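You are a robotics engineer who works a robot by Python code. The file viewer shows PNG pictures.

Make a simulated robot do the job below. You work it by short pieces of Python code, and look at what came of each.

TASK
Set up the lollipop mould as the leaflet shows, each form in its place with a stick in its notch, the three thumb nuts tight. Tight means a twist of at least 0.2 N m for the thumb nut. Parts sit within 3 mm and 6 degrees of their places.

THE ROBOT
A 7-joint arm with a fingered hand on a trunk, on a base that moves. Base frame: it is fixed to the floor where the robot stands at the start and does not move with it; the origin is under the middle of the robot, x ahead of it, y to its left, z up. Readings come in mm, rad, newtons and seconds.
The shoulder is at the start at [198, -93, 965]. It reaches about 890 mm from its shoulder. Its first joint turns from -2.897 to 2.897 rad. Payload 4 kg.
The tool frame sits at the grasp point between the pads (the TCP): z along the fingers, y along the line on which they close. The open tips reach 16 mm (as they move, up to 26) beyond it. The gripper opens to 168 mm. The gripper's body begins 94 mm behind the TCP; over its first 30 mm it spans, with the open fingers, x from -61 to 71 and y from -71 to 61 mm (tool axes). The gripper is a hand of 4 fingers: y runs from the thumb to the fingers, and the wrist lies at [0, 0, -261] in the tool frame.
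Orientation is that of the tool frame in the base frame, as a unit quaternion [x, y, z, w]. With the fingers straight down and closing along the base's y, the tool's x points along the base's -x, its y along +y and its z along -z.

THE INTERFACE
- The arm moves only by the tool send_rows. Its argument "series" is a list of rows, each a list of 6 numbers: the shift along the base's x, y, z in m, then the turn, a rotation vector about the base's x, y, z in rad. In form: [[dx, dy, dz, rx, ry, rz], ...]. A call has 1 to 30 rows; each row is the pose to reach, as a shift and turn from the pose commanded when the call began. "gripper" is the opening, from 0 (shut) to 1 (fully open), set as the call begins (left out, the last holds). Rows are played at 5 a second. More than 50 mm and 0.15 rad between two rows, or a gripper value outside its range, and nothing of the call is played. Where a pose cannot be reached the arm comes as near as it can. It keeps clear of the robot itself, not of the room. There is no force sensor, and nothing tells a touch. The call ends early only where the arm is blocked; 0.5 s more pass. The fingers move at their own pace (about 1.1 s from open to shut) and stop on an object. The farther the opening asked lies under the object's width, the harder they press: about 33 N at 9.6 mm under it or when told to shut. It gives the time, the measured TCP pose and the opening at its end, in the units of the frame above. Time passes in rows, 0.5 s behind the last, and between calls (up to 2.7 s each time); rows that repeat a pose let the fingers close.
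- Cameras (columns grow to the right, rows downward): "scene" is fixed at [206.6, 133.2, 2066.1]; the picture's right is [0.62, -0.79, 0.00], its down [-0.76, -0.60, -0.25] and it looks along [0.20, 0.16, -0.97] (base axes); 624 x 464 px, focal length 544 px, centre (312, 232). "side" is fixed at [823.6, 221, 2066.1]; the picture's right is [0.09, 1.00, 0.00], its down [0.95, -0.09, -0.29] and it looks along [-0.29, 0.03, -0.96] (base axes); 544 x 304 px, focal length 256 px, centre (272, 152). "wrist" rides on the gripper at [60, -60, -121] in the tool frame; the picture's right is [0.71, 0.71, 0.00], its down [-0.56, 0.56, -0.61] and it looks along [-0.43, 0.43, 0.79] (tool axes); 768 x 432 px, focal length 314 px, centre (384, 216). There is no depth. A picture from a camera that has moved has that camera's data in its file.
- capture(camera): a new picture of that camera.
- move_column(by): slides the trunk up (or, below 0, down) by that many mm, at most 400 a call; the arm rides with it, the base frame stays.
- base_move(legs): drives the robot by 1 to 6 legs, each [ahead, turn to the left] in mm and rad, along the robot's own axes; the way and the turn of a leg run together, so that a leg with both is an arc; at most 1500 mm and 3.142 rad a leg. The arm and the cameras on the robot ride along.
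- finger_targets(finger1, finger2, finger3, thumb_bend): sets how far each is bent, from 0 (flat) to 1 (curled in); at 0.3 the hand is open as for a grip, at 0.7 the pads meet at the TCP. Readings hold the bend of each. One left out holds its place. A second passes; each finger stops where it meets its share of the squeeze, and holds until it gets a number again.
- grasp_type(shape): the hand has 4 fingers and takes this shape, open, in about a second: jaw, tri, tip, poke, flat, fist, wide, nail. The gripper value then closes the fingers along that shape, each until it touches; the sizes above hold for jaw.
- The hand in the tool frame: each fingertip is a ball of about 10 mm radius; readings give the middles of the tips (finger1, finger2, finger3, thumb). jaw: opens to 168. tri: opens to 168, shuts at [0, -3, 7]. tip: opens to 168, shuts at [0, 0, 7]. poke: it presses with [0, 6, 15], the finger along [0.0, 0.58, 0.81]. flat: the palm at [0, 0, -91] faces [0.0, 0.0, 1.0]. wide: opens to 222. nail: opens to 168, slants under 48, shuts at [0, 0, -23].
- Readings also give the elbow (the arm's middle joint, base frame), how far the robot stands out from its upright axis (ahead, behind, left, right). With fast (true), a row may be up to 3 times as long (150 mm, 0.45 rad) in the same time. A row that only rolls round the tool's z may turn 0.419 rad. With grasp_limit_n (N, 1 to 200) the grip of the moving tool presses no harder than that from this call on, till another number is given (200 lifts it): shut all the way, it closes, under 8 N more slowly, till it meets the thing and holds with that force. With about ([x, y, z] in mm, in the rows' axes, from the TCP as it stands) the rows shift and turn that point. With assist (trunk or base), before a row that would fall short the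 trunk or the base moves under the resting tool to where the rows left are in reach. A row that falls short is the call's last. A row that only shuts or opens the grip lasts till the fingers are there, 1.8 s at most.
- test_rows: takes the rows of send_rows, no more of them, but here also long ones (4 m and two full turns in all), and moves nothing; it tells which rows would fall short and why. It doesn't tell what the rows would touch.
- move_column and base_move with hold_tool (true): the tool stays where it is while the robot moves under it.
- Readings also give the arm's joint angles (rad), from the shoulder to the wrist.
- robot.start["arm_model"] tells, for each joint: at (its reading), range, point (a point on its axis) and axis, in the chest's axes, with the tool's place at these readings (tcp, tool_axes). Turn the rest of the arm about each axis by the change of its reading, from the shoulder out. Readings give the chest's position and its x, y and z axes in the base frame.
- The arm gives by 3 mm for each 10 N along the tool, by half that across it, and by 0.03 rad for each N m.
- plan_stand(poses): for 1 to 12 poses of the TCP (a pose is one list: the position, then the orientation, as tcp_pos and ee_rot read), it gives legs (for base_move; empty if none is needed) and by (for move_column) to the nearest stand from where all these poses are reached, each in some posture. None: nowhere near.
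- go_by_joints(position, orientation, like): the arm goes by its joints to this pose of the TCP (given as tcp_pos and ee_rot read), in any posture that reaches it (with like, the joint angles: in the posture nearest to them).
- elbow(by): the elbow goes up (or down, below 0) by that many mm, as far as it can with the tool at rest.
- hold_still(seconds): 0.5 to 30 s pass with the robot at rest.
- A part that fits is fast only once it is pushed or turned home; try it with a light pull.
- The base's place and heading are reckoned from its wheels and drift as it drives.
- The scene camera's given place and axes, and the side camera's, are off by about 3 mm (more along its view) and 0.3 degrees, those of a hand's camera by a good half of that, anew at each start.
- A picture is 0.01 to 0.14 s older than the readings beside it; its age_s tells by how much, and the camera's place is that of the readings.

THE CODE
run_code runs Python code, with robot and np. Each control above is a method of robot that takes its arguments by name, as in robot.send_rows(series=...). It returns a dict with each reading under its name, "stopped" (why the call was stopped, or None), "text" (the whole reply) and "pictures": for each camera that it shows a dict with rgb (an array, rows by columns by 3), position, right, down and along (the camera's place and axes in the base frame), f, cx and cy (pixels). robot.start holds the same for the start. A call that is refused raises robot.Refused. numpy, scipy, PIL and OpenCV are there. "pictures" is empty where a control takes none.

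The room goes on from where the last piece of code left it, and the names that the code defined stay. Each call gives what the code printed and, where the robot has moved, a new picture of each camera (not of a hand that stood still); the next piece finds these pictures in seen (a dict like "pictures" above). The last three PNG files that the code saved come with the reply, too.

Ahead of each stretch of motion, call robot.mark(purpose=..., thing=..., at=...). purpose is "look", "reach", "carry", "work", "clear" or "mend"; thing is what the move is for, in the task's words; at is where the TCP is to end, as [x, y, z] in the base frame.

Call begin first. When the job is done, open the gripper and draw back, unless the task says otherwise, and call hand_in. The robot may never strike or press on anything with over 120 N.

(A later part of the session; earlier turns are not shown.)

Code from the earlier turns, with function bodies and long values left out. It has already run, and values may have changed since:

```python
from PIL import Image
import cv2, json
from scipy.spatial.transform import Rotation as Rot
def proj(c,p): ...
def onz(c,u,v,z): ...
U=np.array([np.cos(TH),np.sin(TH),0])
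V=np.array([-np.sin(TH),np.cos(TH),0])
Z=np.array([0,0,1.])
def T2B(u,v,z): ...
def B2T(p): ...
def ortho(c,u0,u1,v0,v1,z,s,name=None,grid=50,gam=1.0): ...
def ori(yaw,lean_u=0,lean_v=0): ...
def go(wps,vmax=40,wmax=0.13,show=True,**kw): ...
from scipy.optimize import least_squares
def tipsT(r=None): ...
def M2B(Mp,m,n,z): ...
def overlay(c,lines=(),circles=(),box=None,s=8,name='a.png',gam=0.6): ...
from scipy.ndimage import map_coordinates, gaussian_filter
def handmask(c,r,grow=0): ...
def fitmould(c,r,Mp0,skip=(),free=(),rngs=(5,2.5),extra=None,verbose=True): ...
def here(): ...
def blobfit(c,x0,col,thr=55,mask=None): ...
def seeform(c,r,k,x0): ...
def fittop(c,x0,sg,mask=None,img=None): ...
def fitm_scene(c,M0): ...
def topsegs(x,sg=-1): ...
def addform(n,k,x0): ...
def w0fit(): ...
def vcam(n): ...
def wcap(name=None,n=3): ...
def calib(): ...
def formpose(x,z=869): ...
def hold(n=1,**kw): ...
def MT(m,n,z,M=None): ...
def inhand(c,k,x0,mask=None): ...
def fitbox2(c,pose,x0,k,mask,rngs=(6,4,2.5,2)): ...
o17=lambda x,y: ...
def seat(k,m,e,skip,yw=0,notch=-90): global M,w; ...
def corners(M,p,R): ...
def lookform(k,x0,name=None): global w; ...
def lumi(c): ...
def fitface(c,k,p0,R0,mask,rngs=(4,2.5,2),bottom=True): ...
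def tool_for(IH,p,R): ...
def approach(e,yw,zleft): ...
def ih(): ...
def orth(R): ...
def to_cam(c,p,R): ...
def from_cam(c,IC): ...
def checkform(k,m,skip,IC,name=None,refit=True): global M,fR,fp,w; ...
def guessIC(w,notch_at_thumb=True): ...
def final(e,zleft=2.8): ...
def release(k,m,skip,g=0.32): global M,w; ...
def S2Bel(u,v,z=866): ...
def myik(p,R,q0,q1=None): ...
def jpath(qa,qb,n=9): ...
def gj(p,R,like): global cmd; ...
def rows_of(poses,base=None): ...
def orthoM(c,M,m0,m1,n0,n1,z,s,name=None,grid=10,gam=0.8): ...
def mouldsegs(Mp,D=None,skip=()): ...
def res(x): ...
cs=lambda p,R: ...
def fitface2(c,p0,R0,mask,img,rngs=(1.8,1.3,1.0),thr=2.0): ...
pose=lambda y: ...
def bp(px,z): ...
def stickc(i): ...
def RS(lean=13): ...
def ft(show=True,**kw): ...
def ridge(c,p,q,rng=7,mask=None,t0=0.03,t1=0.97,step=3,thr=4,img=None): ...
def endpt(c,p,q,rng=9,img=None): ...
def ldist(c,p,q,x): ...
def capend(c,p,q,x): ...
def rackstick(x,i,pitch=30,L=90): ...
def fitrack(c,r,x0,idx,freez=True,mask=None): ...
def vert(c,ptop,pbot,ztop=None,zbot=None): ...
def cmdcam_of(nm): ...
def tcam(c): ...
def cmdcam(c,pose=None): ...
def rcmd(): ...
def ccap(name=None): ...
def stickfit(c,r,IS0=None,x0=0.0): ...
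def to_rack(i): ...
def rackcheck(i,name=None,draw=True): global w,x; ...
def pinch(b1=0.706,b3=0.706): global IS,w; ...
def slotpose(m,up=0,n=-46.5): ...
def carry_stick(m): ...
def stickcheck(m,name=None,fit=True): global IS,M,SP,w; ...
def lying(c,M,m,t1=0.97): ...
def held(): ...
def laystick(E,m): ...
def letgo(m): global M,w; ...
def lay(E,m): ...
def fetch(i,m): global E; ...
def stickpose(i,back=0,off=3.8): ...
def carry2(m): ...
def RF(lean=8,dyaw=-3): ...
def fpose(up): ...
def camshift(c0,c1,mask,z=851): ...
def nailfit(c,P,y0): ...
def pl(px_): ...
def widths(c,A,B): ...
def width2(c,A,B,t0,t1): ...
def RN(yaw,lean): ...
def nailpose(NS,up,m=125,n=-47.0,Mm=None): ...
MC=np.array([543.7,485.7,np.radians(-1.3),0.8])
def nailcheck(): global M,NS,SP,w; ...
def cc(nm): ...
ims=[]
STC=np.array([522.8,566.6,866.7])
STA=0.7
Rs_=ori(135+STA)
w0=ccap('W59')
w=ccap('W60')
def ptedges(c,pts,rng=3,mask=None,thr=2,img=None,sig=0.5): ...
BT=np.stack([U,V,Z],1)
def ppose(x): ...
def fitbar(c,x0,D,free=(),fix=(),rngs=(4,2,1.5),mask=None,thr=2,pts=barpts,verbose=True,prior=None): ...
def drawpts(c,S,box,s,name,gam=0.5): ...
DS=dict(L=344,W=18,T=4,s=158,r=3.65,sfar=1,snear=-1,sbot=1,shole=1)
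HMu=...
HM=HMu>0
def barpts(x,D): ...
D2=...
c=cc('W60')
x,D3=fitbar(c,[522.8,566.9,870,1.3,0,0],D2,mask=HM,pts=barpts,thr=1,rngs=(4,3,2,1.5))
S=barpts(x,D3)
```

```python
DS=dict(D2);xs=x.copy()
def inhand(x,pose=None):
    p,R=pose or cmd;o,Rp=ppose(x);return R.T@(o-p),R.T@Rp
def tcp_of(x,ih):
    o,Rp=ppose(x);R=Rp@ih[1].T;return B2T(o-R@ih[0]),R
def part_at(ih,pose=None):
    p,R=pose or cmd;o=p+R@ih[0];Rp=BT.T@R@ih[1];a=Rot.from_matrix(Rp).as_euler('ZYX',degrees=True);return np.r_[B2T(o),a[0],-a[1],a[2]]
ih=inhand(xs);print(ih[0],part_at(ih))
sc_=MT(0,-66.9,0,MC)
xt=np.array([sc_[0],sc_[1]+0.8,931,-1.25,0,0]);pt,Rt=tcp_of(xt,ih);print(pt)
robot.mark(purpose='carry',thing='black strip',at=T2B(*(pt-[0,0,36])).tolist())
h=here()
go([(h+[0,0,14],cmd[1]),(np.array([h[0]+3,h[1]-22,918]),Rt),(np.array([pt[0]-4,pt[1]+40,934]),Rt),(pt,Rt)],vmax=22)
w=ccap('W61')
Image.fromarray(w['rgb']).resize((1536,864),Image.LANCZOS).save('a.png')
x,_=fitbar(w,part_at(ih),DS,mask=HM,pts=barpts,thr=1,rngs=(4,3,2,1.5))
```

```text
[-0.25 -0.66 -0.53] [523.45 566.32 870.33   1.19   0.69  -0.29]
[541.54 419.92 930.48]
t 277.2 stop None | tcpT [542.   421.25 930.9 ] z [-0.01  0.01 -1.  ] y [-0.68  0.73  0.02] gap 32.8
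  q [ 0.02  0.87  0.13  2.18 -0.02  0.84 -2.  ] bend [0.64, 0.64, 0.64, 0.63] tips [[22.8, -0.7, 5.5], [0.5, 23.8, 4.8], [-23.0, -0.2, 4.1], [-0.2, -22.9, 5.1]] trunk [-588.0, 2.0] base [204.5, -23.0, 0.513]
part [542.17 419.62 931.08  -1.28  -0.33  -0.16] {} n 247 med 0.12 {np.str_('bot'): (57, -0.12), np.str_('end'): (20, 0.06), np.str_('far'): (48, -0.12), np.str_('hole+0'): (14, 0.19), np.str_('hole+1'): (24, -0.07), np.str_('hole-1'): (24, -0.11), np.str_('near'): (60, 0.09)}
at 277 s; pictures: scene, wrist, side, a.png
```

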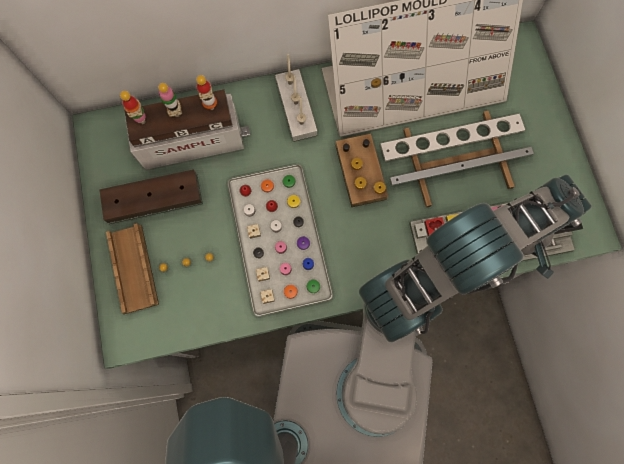

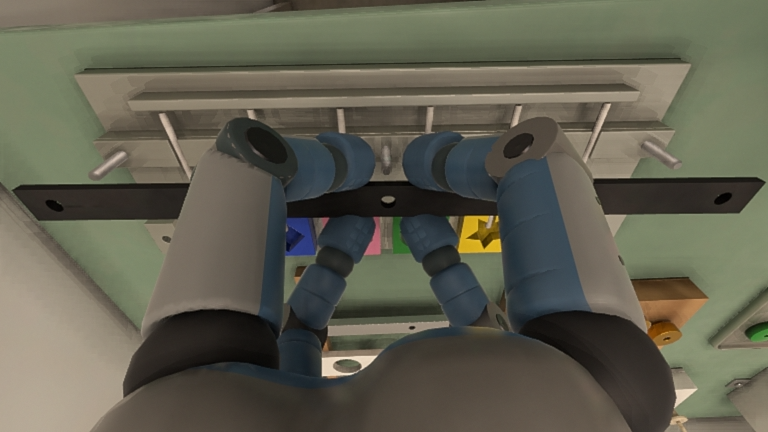

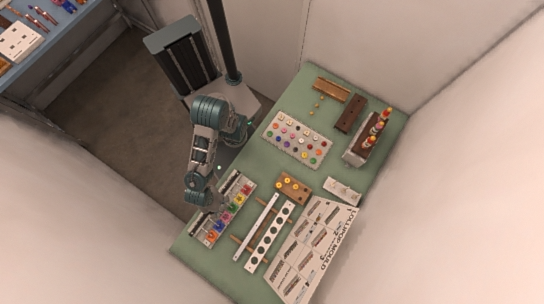

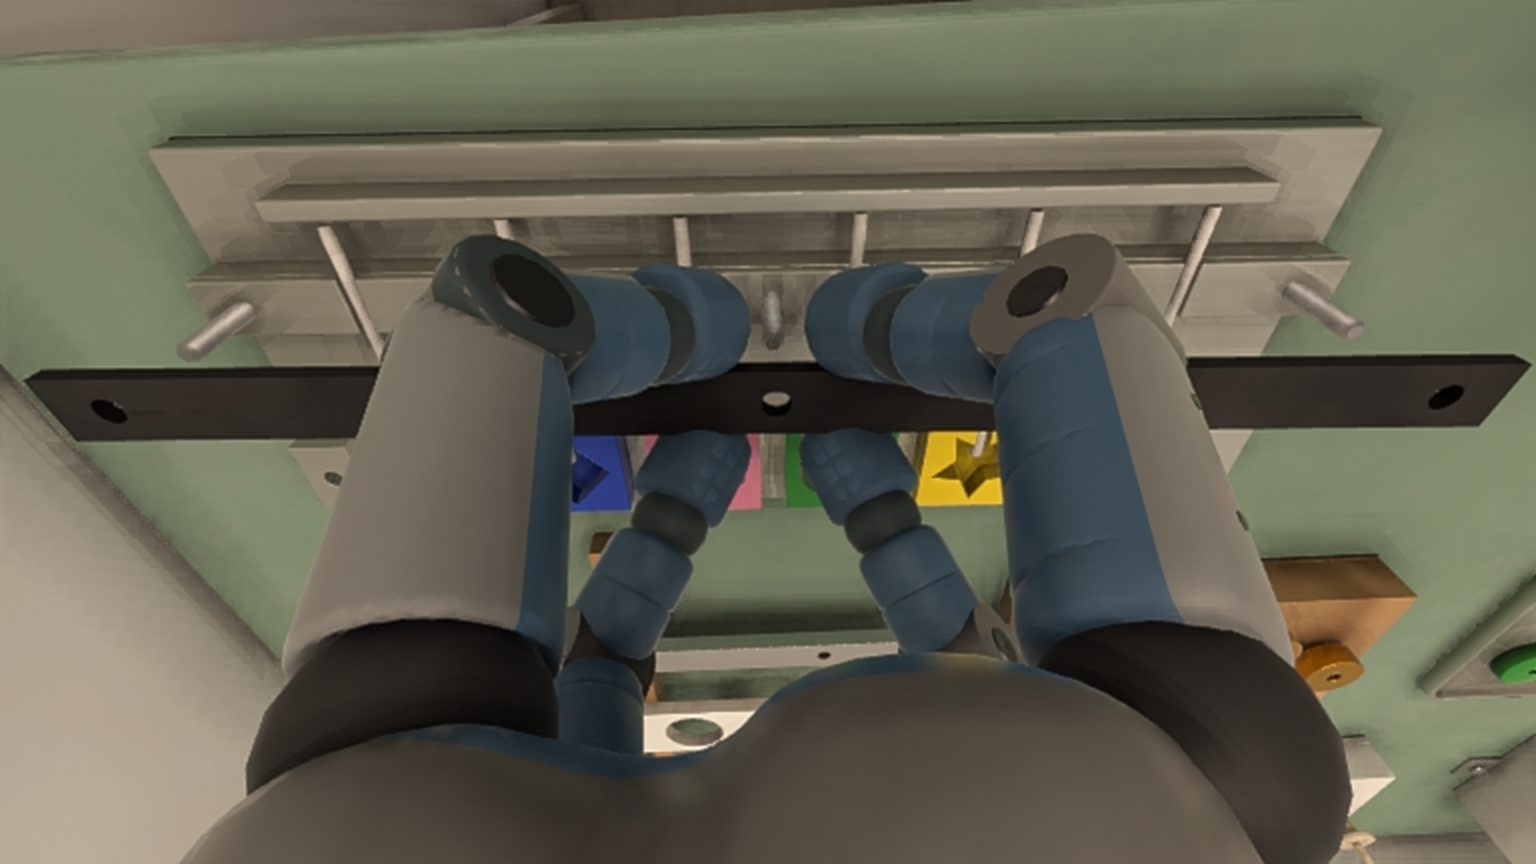

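```python
xs=x.copy();ih=inhand(xs)
Image.fromarray(np.hstack([drawpts(w,[],(80,125,140,190),10,None,0.8),drawpts(w,[],(360,125,410,190),10,None,0.8),drawpts(w,[],(632,115,692,180),10,None,0.8)])).save('a.png')
M=fitmould(w,rcmd(),MC,skip=(1,2,3,4,5,6),rngs=(5,3,2),extra=HM)
L=[[s[0],s[1]] for s in mouldsegs(M,skip=(1,2,3,4,5,6))]
for m in(-158,0,158): L.append([M2B(M,m,-66.9,877.5+M[3]),M2B(M,m,-66.9,906.5+M[3])])
overlay(w,L,box=(60,50,710,200),s=3,name='b.png',gam=0.8)
```

```text
mould [726.36 482.63] deg -0.92 dz 0.33 {} n 86 med 0.22
at 277 s; pictures: a.png, b.png
```

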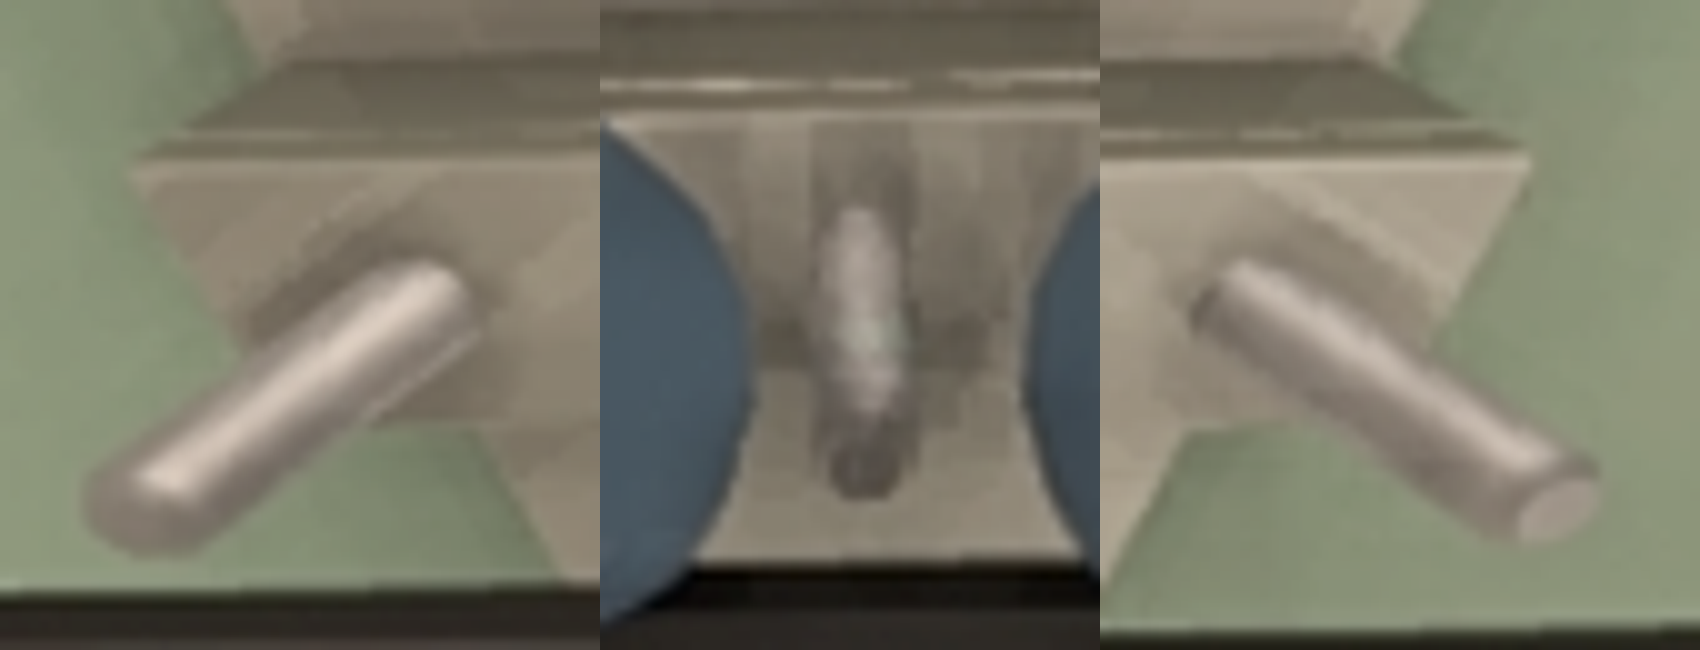

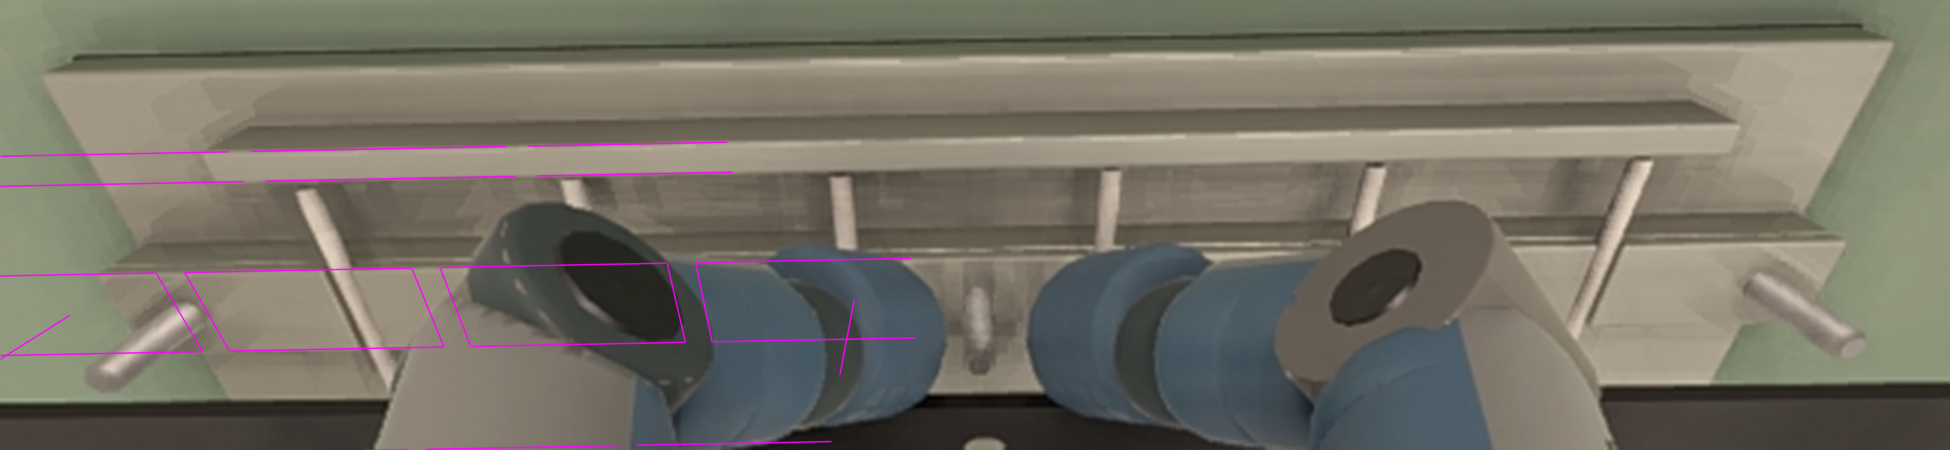

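```python
def ptedges(c,pts,rng=3,mask=None,thr=2,img=None,sig=0.5):
    """pts: list of (P,Tangent,Inward,sign); sign +1 darker inward, -1 brighter inward, 2: greener outside, 0 any"""
    rgb=c['rgb'].astype(float);gl=gaussian_filter(np.log(rgb.mean(2)+8)*40,sig);gg=gaussian_filter((rgb[...,1]-rgb[...,0])*3,sig);out=[]
    for k,(P,Tn,I,sg) in enumerate(pts):
        if (P-c['position'])@c['along']<20: continue
        g=gg if sg==2 else gl;sg=1 if sg==2 else sg
        x=proj(c,P);d=proj(c,P+0.1*Tn)-x;d/=np.linalg.norm(d);n=np.array([-d[1],d[0]]);n=n if n@(proj(c,P+0.1*I)-x)>0 else -n
        if not(rng+1<x[0]<g.shape[1]-rng-1 and rng+1<x[1]<g.shape[0]-rng-1): continue
        if mask is not None and mask[int(x[1]),int(x[0])]: continue
        s=np.arange(-rng-.5,rng+.51,0.25);pr=0
        for o in(-.6,0,.6):
            xy=x+s[:,None]*n+o*d-0.5;pr=pr+map_coordinates(g,[xy[:,1],xy[:,0]],order=3,prefilter=False)/3
        gr=-np.gradient(pr,0.25)*sg if sg else np.abs(np.gradient(pr,0.25));j=np.argmax(gr)
        if gr[j]<thr or j<2 or j>len(s)-3: continue
        ww=np.clip(gr[max(0,j-4):j+5]-0.6*gr[j],0,None);sj=(s[max(0,j-4):j+5]*ww).sum()/ww.sum()
        out.append((k,x+sj*n,n))
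    return out
# front of the mould; origin: foot of the middle stud on the rail top
for p,z in [((75.3,75),862.4),((690.5,63.5),862.4),((128,101),877.5),((639.3,91.5),877.5),((93,142),877.5),((675.2,130.6),877.5),((121.5,154),877.5),((645,144.5),877.5),((386,148),877.5),((92.8,176.2),906.5),((677.8,166),906.5),((386.2,172),906.5)]:
    print(p,B2T(onz(w,*p,z+.4)))
```

```text
(75.3, 75) [714.89 374.32 862.8 ]
(690.5, 63.5) [370.61 380.03 862.8 ]
(128, 101) [681.3  384.93 877.9 ]
(639.3, 91.5) [404.3  389.55 877.9 ]
(93, 142) [714.32 407.59 877.9 ]
(675.2, 130.6) [372.44 412.93 877.9 ]
(121.5, 154) [701.98 415.83 877.9 ]
(645, 144.5) [386.03 421.25 877.9 ]
(386, 148) [542.36 417.78 877.9 ]
(92.8, 176.2) [697.4  414.04 906.9 ]
(677.8, 166) [388.74 419.6  906.9 ]
(386.2, 172) [542.73 417.38 906.9 ]
at 277 s; pictures: none, as the robot has not moved
```

```python
DF=dict(LB=172,nB=-41.5,zB=-15.1,LS=138.5,s0=-26.2,s1=-31.6,LR=171.5,rw=8.9,s=158,r=3,H=26,rt=2.1,ch=1.5)
CAMF=[w]
def frontpts(x,D):
    o,R=ppose(x);e=np.eye(3);S=[];cp=R.T@(CAMF[0]['position']-o)
    add=lambda p,t,i,sg,tag:S.append((o+R@np.array(p,float),R@np.array(t,float),R@np.array(i,float),sg,tag))
    for a in np.linspace(-1,1,60):
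        add((a*(D['LB']-4),D['nB'],D['zB']),e[0],e[1],-1,'basefront')
        add((a*(D['LS']-4),D['s1'],0),e[0],e[1],-1,'stop1');add((a*(D['LS']-4),D['s0'],0),e[0],-e[1],-1,'stop0')
        add((a*(D['LR']-4),-D['rw'],0),e[0],e[1],-1,'rail0')
    for sg in(-1,1):
        for b in np.linspace(D['nB']+2,-14,14): add((sg*D['LB'],b,D['zB']),e[1],-sg*e[0],2,'baseend')
        for b in np.linspace(-7,-1,6): add((sg*D['LR'],b,0),e[1],-sg*e[0],2,'railend')
        c0=np.array([sg*D['s'],0,0]);d=(cp-c0)*[1,1,0];d/=np.linalg.norm(d);n=np.array([-d[1],d[0],0])
        for k in(-1,1):
            for z in np.linspace(15,D['H']-D['ch']-.5,8): add(c0+k*D['r']*n+[0,0,z],e[2],-k*n,2,'shank')
        for t in np.radians(np.linspace(-60,60,11)):
            q=-d*np.cos(t)+n*np.sin(t);add(c0+D['rt']*q+[0,0,D['H']],np.cross(e[2],q),-q,2,'top')
    d=cp*[1,1,0];d/=np.linalg.norm(d);n=np.array([-d[1],d[0],0])
    for t in np.radians(np.linspace(-70,70,9)):
        q=-d*np.cos(t)+n*np.sin(t);add(D['rt']*q+[0,0,D['H']],np.cross(e[2],q),-q,1,'midtop')
    return S
HM2=HM.copy();HM2[120:178,376:398]=False
xf,D2=fitbar(w,[543.2,418,877.9,-1,0,0],DF,free=('LB','nB','LS','s1','s0','LR','H','rt','r'),fix=(5,),mask=HM2,pts=frontpts,thr=1,rngs=(3,2,1.5,1.5),prior=None)
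S=frontpts(xf,D2)
Image.fromarray(np.hstack([drawpts(w,S,(70,60,140,190),8,None,0.8),drawpts(w,S,(360,60,410,190),8,None,0.8),drawpts(w,S,(625,50,695,180),8,None,0.8)])).save('a.png')
```

```text
part [542.69 419.13 877.26  -1.06   0.27   0.  ] {'LB': np.float64(174.11), 'nB': np.float64(-42.1), 'LS': np.float64(5828.11), 's1': np.float64(-32.04), 's0': np.float64(-46839.87), 'LR': np.float64(172.05), 'H': np.float64(26.48), 'rt': np.float64(1.98), 'r': np.float64(2.89)} n 181 med 0.07 {np.str_('baseend'): (28, -0.0), np.str_('basefront'): (60, -0.02), np.str_('midtop'): (9, 0.06), np.str_('rail0'): (17, -0.02), np.str_('railend'): (12, 0.01), np.str_('shank'): (32, 0.01), np.str_('stop1'): (1, 0.0), np.str_('top'): (22, -0.03)}
at 277 s; pictures: a.png
```

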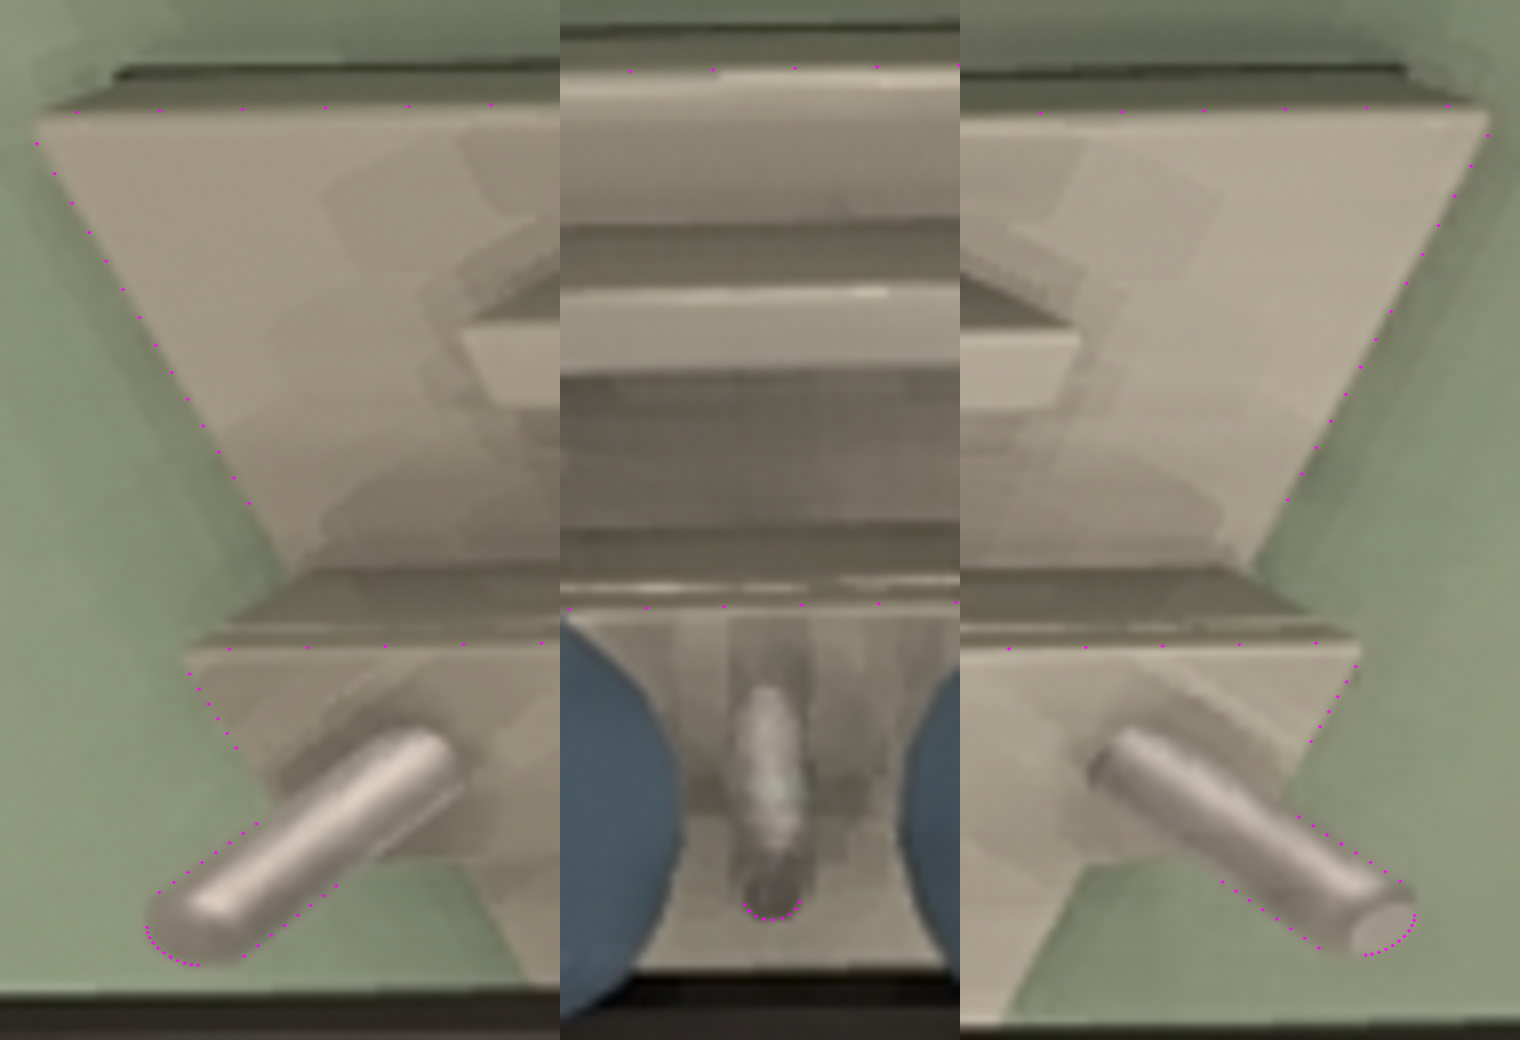

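```python
DF.update({k:D2[k] for k in('LB','nB','LR','H','rt','r')})
xf,DF=fitbar(w,xf,DF,free=('LB','nB','s1','s0','LR','H','rt','r'),fix=(5,),mask=HM2,pts=frontpts,thr=1,rngs=(2,1.5,1.5))
def above(xf,h):
    o,R=ppose(xf);return np.r_[B2T(o+R[:,2]*h),xf[3:]]
xt=above(xf,DF['H']+4.2+3);pt,Rt=tcp_of(xt,ih);print(xt,pt)
go([((pt+here())/2*[0,0,1]+pt*[1,1,0],Rt),(pt,Rt)],vmax=8)
w=ccap('W62');CAMF[0]=w
xs,_=fitbar(w,part_at(ih),DS,mask=HM,pts=barpts,thr=1,rngs=(3,2,1.5))
def partmask(c,x,D,base,grow=2):
    o,R=ppose(x);P=np.array([o+R@[a*D['L']/2,b*D['W']/2,z] for a in(-1,1) for b in(-1,1) for z in(0,-D['T'])]);m=np.zeros(base.shape,np.uint8)
    cv2.fillConvexPoly(m,cv2.convexHull(np.round(proj(c,P)).astype(np.int32)),1);m=cv2.dilate(m,np.ones((2*grow+1,2*grow+1),np.uint8));return base|(m>0)
xf2,_=fitbar(w,xf,DF,fix=(5,),mask=partmask(w,xs,DS,HM2),pts=frontpts,thr=1,rngs=(3,2,1.5))
def misfit(xs,xf,s=158):
    o,R=ppose(xs);of,Rf=ppose(xf)
    for h in(-s,0,s): print(h,(Rf.T@(o+R@[h,0,0]-of)-[h,0,0]).round(2))
misfit(xs,xf2)
drawpts(w,frontpts(xf2,DF),(0,30,768,240),2.5,'a.png',0.8);
```

```text
part [542.7  419.13 877.26  -1.06   0.27   0.  ] {'LB': np.float64(174.11), 'nB': np.float64(-42.1), 's1': np.float64(-31.93), 's0': np.float64(-26.26), 'LR': np.float64(172.06), 'H': np.float64(26.49), 'rt': np.float64(1.97), 'r': np.float64(2.89)} n 245 med 0.08 {np.str_('baseend'): (28, 0.0), np.str_('basefront'): (60, -0.01), np.str_('midtop'): (9, 0.05), np.str_('rail0'): (17, 0.01), np.str_('railend'): (12, -0.0), np.str_('shank'): (32, 0.01), np.str_('stop0'): (12, 0.01), np.str_('stop1'): (53, 0.01), np.str_('top'): (22, -0.03)}
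[542.55 419.13 910.95  -1.06   0.27   0.  ] [541.92 419.44 910.35]
t 278.7 stop None | tcpT [542.14 419.68 910.9 ] z [-0.    0.01 -1.  ] y [-0.69  0.73  0.01] gap 32.8
  q [ 0.02  0.87  0.17  2.22 -0.01  0.75 -2.01] bend [0.64, 0.64, 0.64, 0.63] tips [[22.8, -0.7, 5.5], [0.5, 23.8, 4.8], [-23.0, -0.2, 4.1], [-0.2, -22.9, 5.1]] trunk [-588.0, 2.0] base [204.5, -23.0, 0.513]
part [542.55 419.13 910.95  -1.06   0.26   0.09] {} n 247 med 0.11 {np.str_('bot'): (57, -0.11), np.str_('end'): (20, 0.02), np.str_('far'): (48, -0.12), np.str_('hole+0'): (14, 0.23), np.str_('hole+1'): (24, -0.05), np.str_('hole-1'): (24, -0.09), np.str_('near'): (60, 0.1)}
part [542.93 419.63 877.25  -1.14   0.14   0.  ] {} n 153 med 0.12 {np.str_('baseend'): (28, -0.05), np.str_('basefront'): (60, 0.02), np.str_('rail0'): (18, 0.02), np.str_('railend'): (12, 0.23), np.str_('shank'): (3, 0.14), np.str_('stop0'): (15, 0.1), np.str_('stop1'): (17, -0.05)}
-158 [-0.29 -0.74 33.37]
0 [-0.29 -0.51 33.7 ]
158 [-0.29 -0.28 34.04]
at 279 s; pictures: scene, wrist, side, a.png
```

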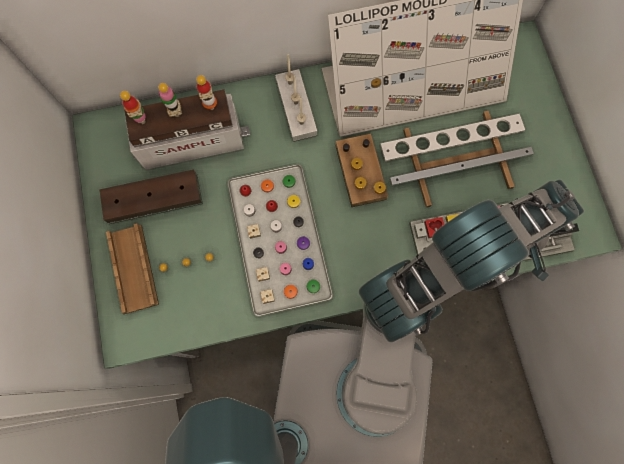

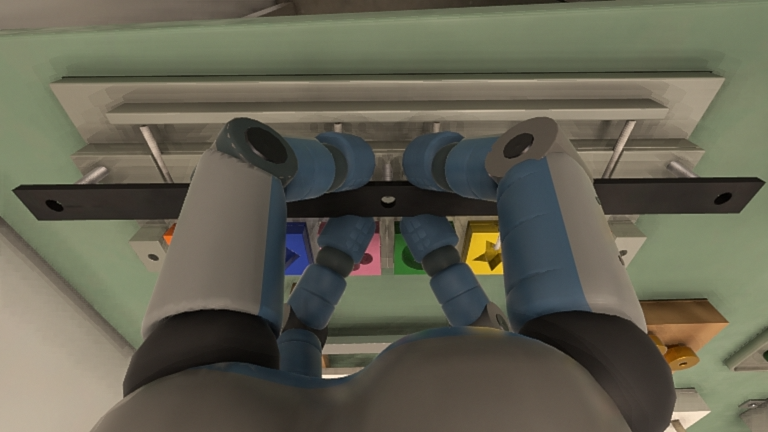

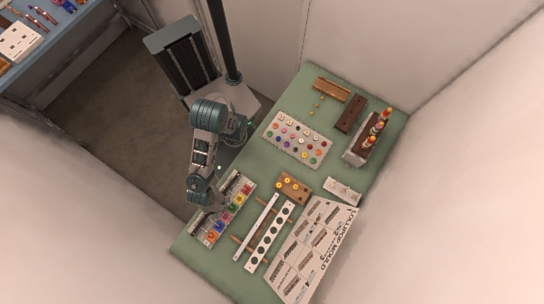

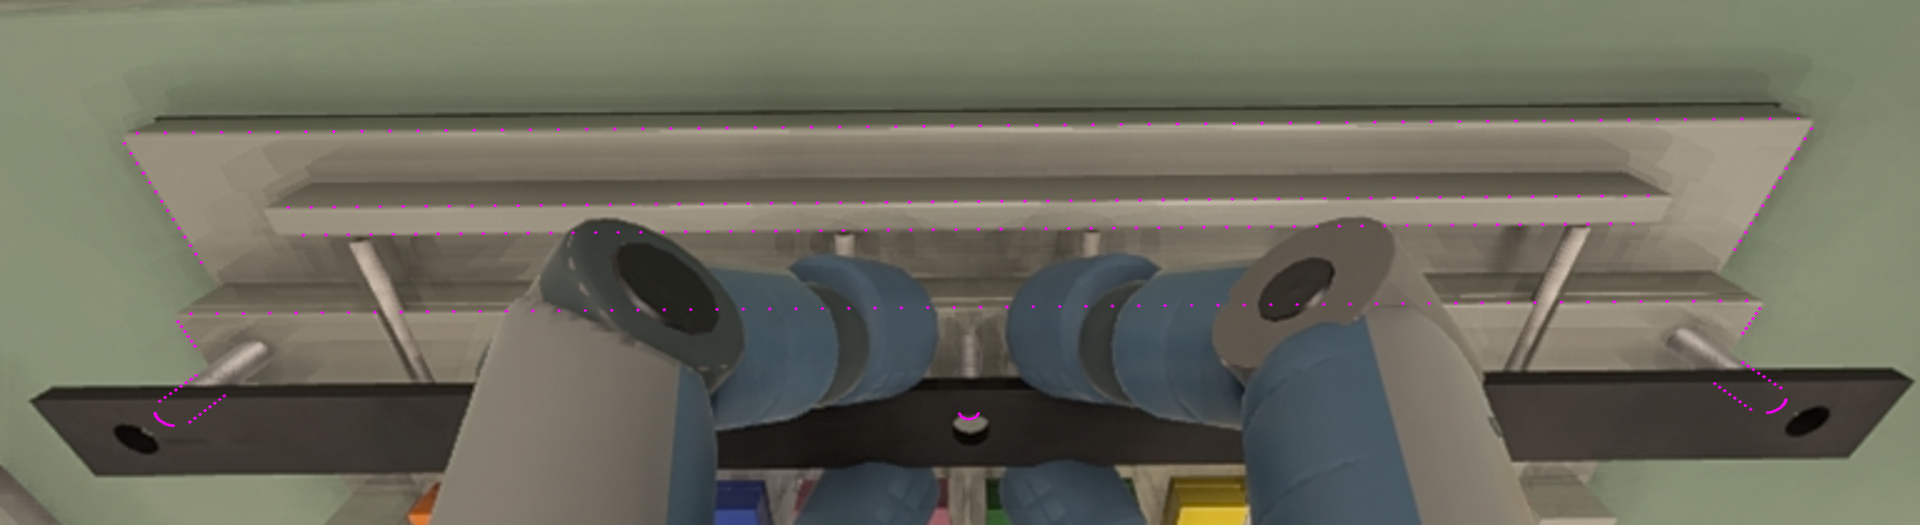

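```python
ih=inhand(xs)
p1,R1=tcp_of(above(xf2,DF['H']+4.2+1),ih);p2,R2=tcp_of(above(xf2,DF['H']-2),ih)
go([(p1,R1),(p2,R2)],vmax=3)
w=ccap('W63');CAMF[0]=w
xs2,_=fitbar(w,part_at(ih),DS,mask=HM,pts=barpts,thr=1,rngs=(3,2,1.5));print(part_at(ih))
xf3,_=fitbar(w,xf2,DF,fix=(5,),mask=partmask(w,xs2,DS,HM2),pts=frontpts,thr=1,rngs=(3,2,1.5));misfit(xs2,xf3)
Image.fromarray(np.hstack([drawpts(w,[],(0,150,110,235),6,None),drawpts(w,[],(350,150,420,235),6,None),drawpts(w,[],(658,150,768,235),6,None)])).save('a.png')
```

```text
t 280.0 stop None | tcpT [541.23 420.62 901.6 ] z [-0.    0.01 -1.  ] y [-0.69  0.73  0.01] gap 32.7
  q [ 0.02  0.87  0.2   2.23 -0.01  0.72 -2.01] bend [0.64, 0.64, 0.64, 0.63] tips [[22.8, -0.7, 5.5], [0.6, 21.8, 5.1], [-23.0, -0.2, 4.1], [-0.2, -22.9, 5.1]] trunk [-588.0, 2.0] base [204.5, -23.0, 0.513]
part [543.64 419.57 901.67  -1.07   0.13   0.26] {} n 203 med 0.1 {np.str_('bot'): (57, -0.07), np.str_('end'): (20, 0.05), np.str_('far'): (48, -0.08), np.str_('hole+0'): (6, 0.14), np.str_('hole+1'): (5, 0.89), np.str_('hole-1'): (8, 0.63), np.str_('near'): (59, 0.03)}
[542.87 419.63 901.74  -1.14   0.14   0.  ]
part [542.81 419.09 877.99  -1.22  -0.01   0.  ] {} n 156 med 0.2 {np.str_('baseend'): (28, -0.16), np.str_('basefront'): (60, 0.14), np.str_('rail0'): (20, 0.02), np.str_('railend'): (12, 0.22), np.str_('stop0'): (17, 0.21), np.str_('stop1'): (19, -0.18)}
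-158 [ 0.82  0.08 23.29]
0 [ 0.82  0.5  23.67]
158 [ 0.82  0.92 24.06]
at 280 s; pictures: scene, wrist, side, a.png
```

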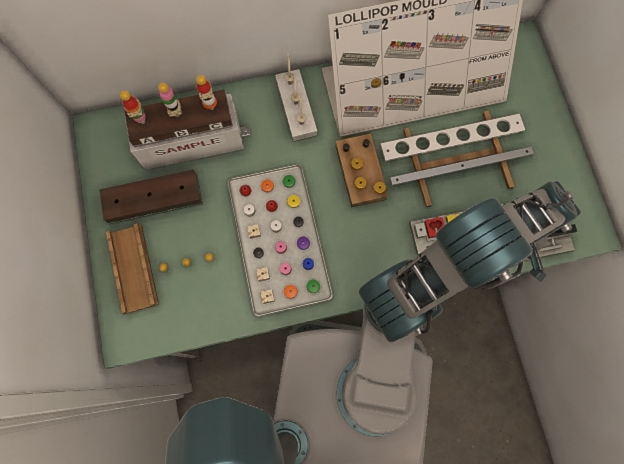

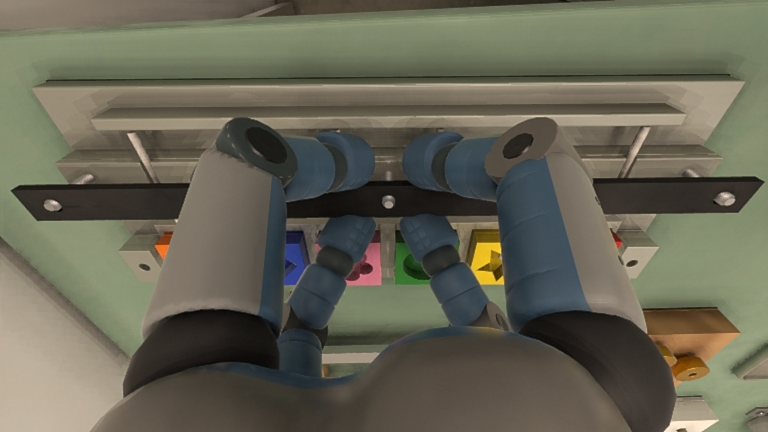

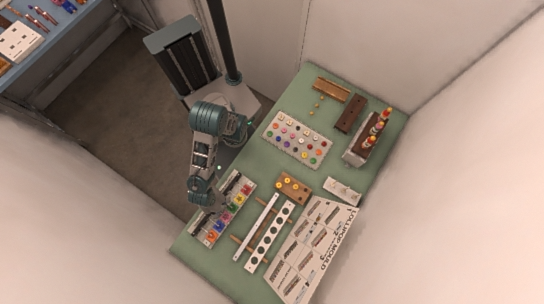

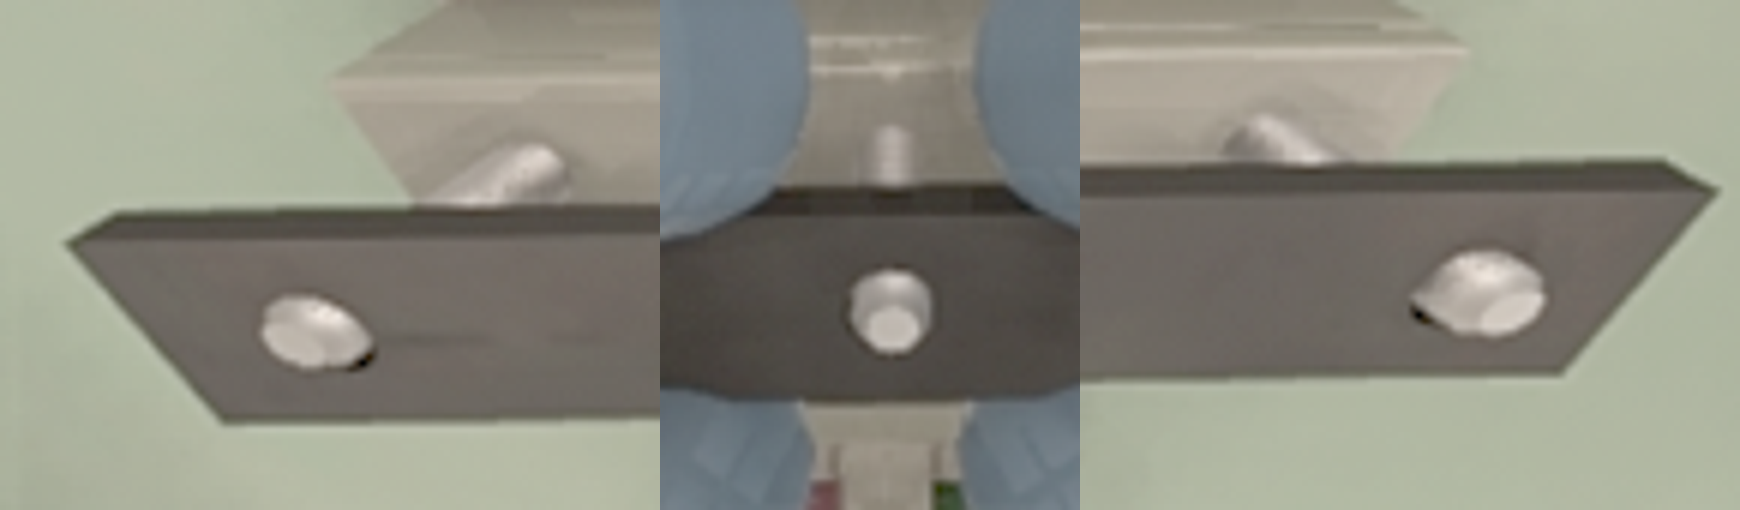

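```python
w63=w;xs63=xs2.copy();xf63=xf3.copy()
h=here();go([(np.array([h[0]+.2,h[1]-.2,894.0]),cmd[1])],vmax=4)
robot.mark(purpose='clear',thing='black strip',at=cmd[0].tolist())
hold(2,gripper=0.3)
w=ccap('W64');CAMF[0]=w
Image.fromarray(w['rgb']).resize((1536,864),Image.LANCZOS).save('a.png')
```

```text
t 281.3 stop None | tcpT [541.53 419.95 894.6 ] z [-0.    0.01 -1.  ] y [-0.69  0.73  0.01] gap 32.4
  q [ 0.02  0.87  0.21  2.23 -0.01  0.69 -2.01] bend [0.64, 0.64, 0.64, 0.63] tips [[22.8, -0.7, 5.5], [0.6, 21.8, 5.1], [-23.0, -0.2, 4.1], [-0.2, -22.9, 5.1]] trunk [-588.0, 2.0] base [204.5, -23.0, 0.513]
t 282.7 stop None | tcpT [543.24 420.86 895.4 ] z [-0.  0. -1.] y [-0.69  0.73  0.  ] gap 50.4
  q [ 0.02  0.87  0.21  2.23 -0.01  0.7  -2.01] bend [0.58, 0.58, 0.58, 0.58] tips [[34.0, -0.2, 6.3], [0.6, 35.2, 6.4], [-35.1, 0.2, 6.2], [0.2, -34.2, 6.8]] trunk [-588.0, 2.0] base [204.5, -23.0, 0.513]
at 283 s; pictures: scene, wrist, side, a.png
```

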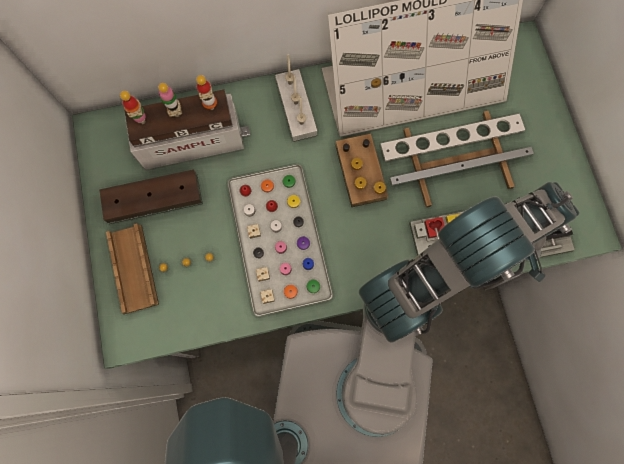

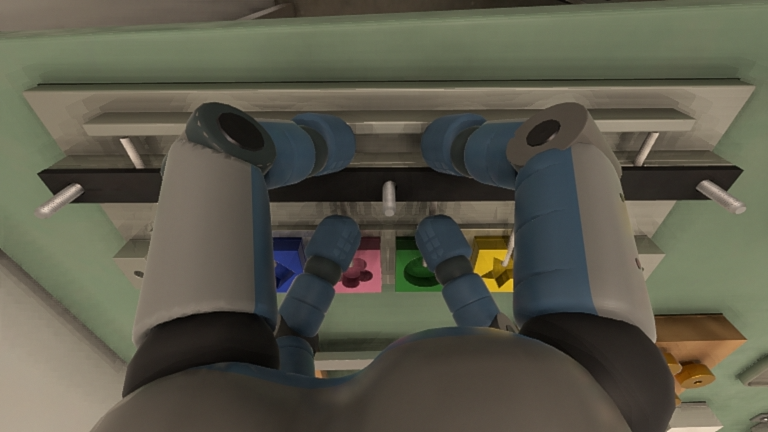

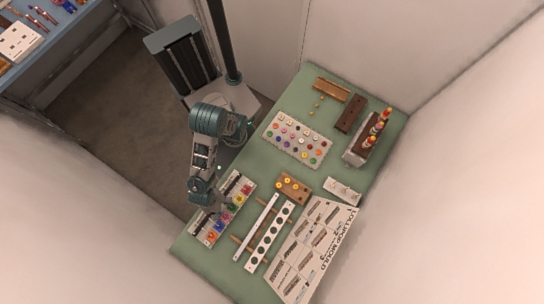

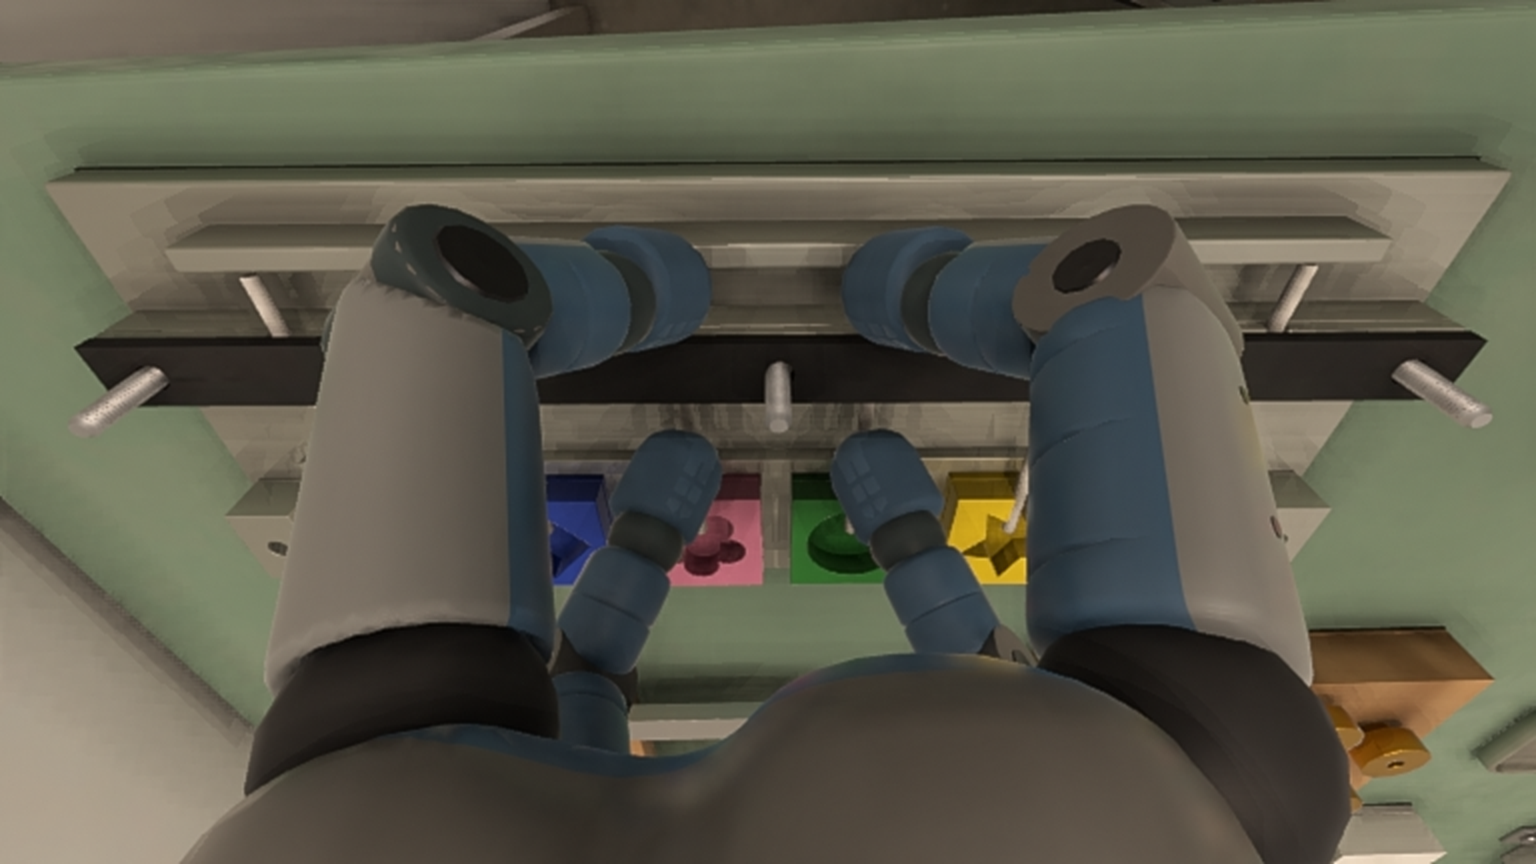

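```python
cv2.fillPoly(HMu:=np.zeros((432,768),np.uint8),[np.array([(115,432),(125,320),(155,150),(185,95),(362,105),(365,240),(325,320),(450,320),(410,240),(415,105),(600,95),(630,170),(665,330),(690,432)])],1);HMO=HMu>0
def flatpts(x,D): return [s for s in barpts(x,D) if not s[4].startswith('hole')]
xs4,_=fitbar(w,[542.8,419.3,882,-1.2,0,0],DS,mask=HMO,pts=flatpts,fix=(5,),thr=1,rngs=(4,3,2,1.5))
def frontpts2(x,D):
    S=[s for s in frontpts(x,D) if s[4] not in('railend','rail0')]
    return [s if s[4]!='midtop' else s[:3]+(-1,'midtop') for s in S]
xf4,_=fitbar(w,xf3,DF,fix=(5,),mask=HMO,pts=frontpts2,thr=1,rngs=(3,2,1.5));misfit(xs4,xf4)
xf5,D5=fitbar(w,xf4,DF,free=('LB','nB','s1','s0','rt','r'),fix=(5,),mask=HMO,pts=frontpts2,thr=1,rngs=(2,1.5));misfit(xs4,xf5)
S=frontpts2(xf5,D5)+flatpts(xs4,DS)
Image.fromarray(np.hstack([drawpts(w,S,(15,75,115,230),7,None,0.7),drawpts(w,S,(365,75,410,230),7,None,0.7),drawpts(w,S,(665,70,765,225),7,None,0.7)])).save('a.png')
```

```text
part [542.09 419.27 882.13  -1.41  -0.05   0.  ] {} n 185 med 0.14 {np.str_('bot'): (58, -0.2), np.str_('end'): (18, 0.04), np.str_('far'): (49, -0.22), np.str_('near'): (60, 0.02)}
part [542.76 419.25 876.66  -1.26  -0.03   0.  ] {} n 193 med 0.18 {np.str_('baseend'): (28, -0.24), np.str_('basefront'): (60, 0.08), np.str_('midtop'): (9, 0.27), np.str_('shank'): (32, 0.03), np.str_('stop0'): (20, 0.17), np.str_('stop1'): (22, -0.03), np.str_('top'): (22, 0.09)}
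-158 [-0.67  0.44  5.54]
0 [-0.67  0.    5.47]
158 [-0.67 -0.43  5.41]
part [542.72 419.23 876.63  -1.26  -0.01   0.  ] {'LB': np.float64(173.98), 'nB': np.float64(-42.11), 's1': np.float64(-31.87), 's0': np.float64(-26.15), 'rt': np.float64(2.12), 'r': np.float64(2.91)} n 193 med 0.11 {np.str_('baseend'): (28, 0.02), np.str_('basefront'): (60, 0.0), np.str_('midtop'): (9, 0.06), np.str_('shank'): (32, 0.0), np.str_('stop0'): (20, 0.03), np.str_('stop1'): (22, 0.03), np.str_('top'): (22, -0.02)}
-158 [-0.63  0.44  5.62]
0 [-0.63  0.02  5.5 ]
158 [-0.63 -0.39  5.39]
at 283 s; pictures: a.png
```

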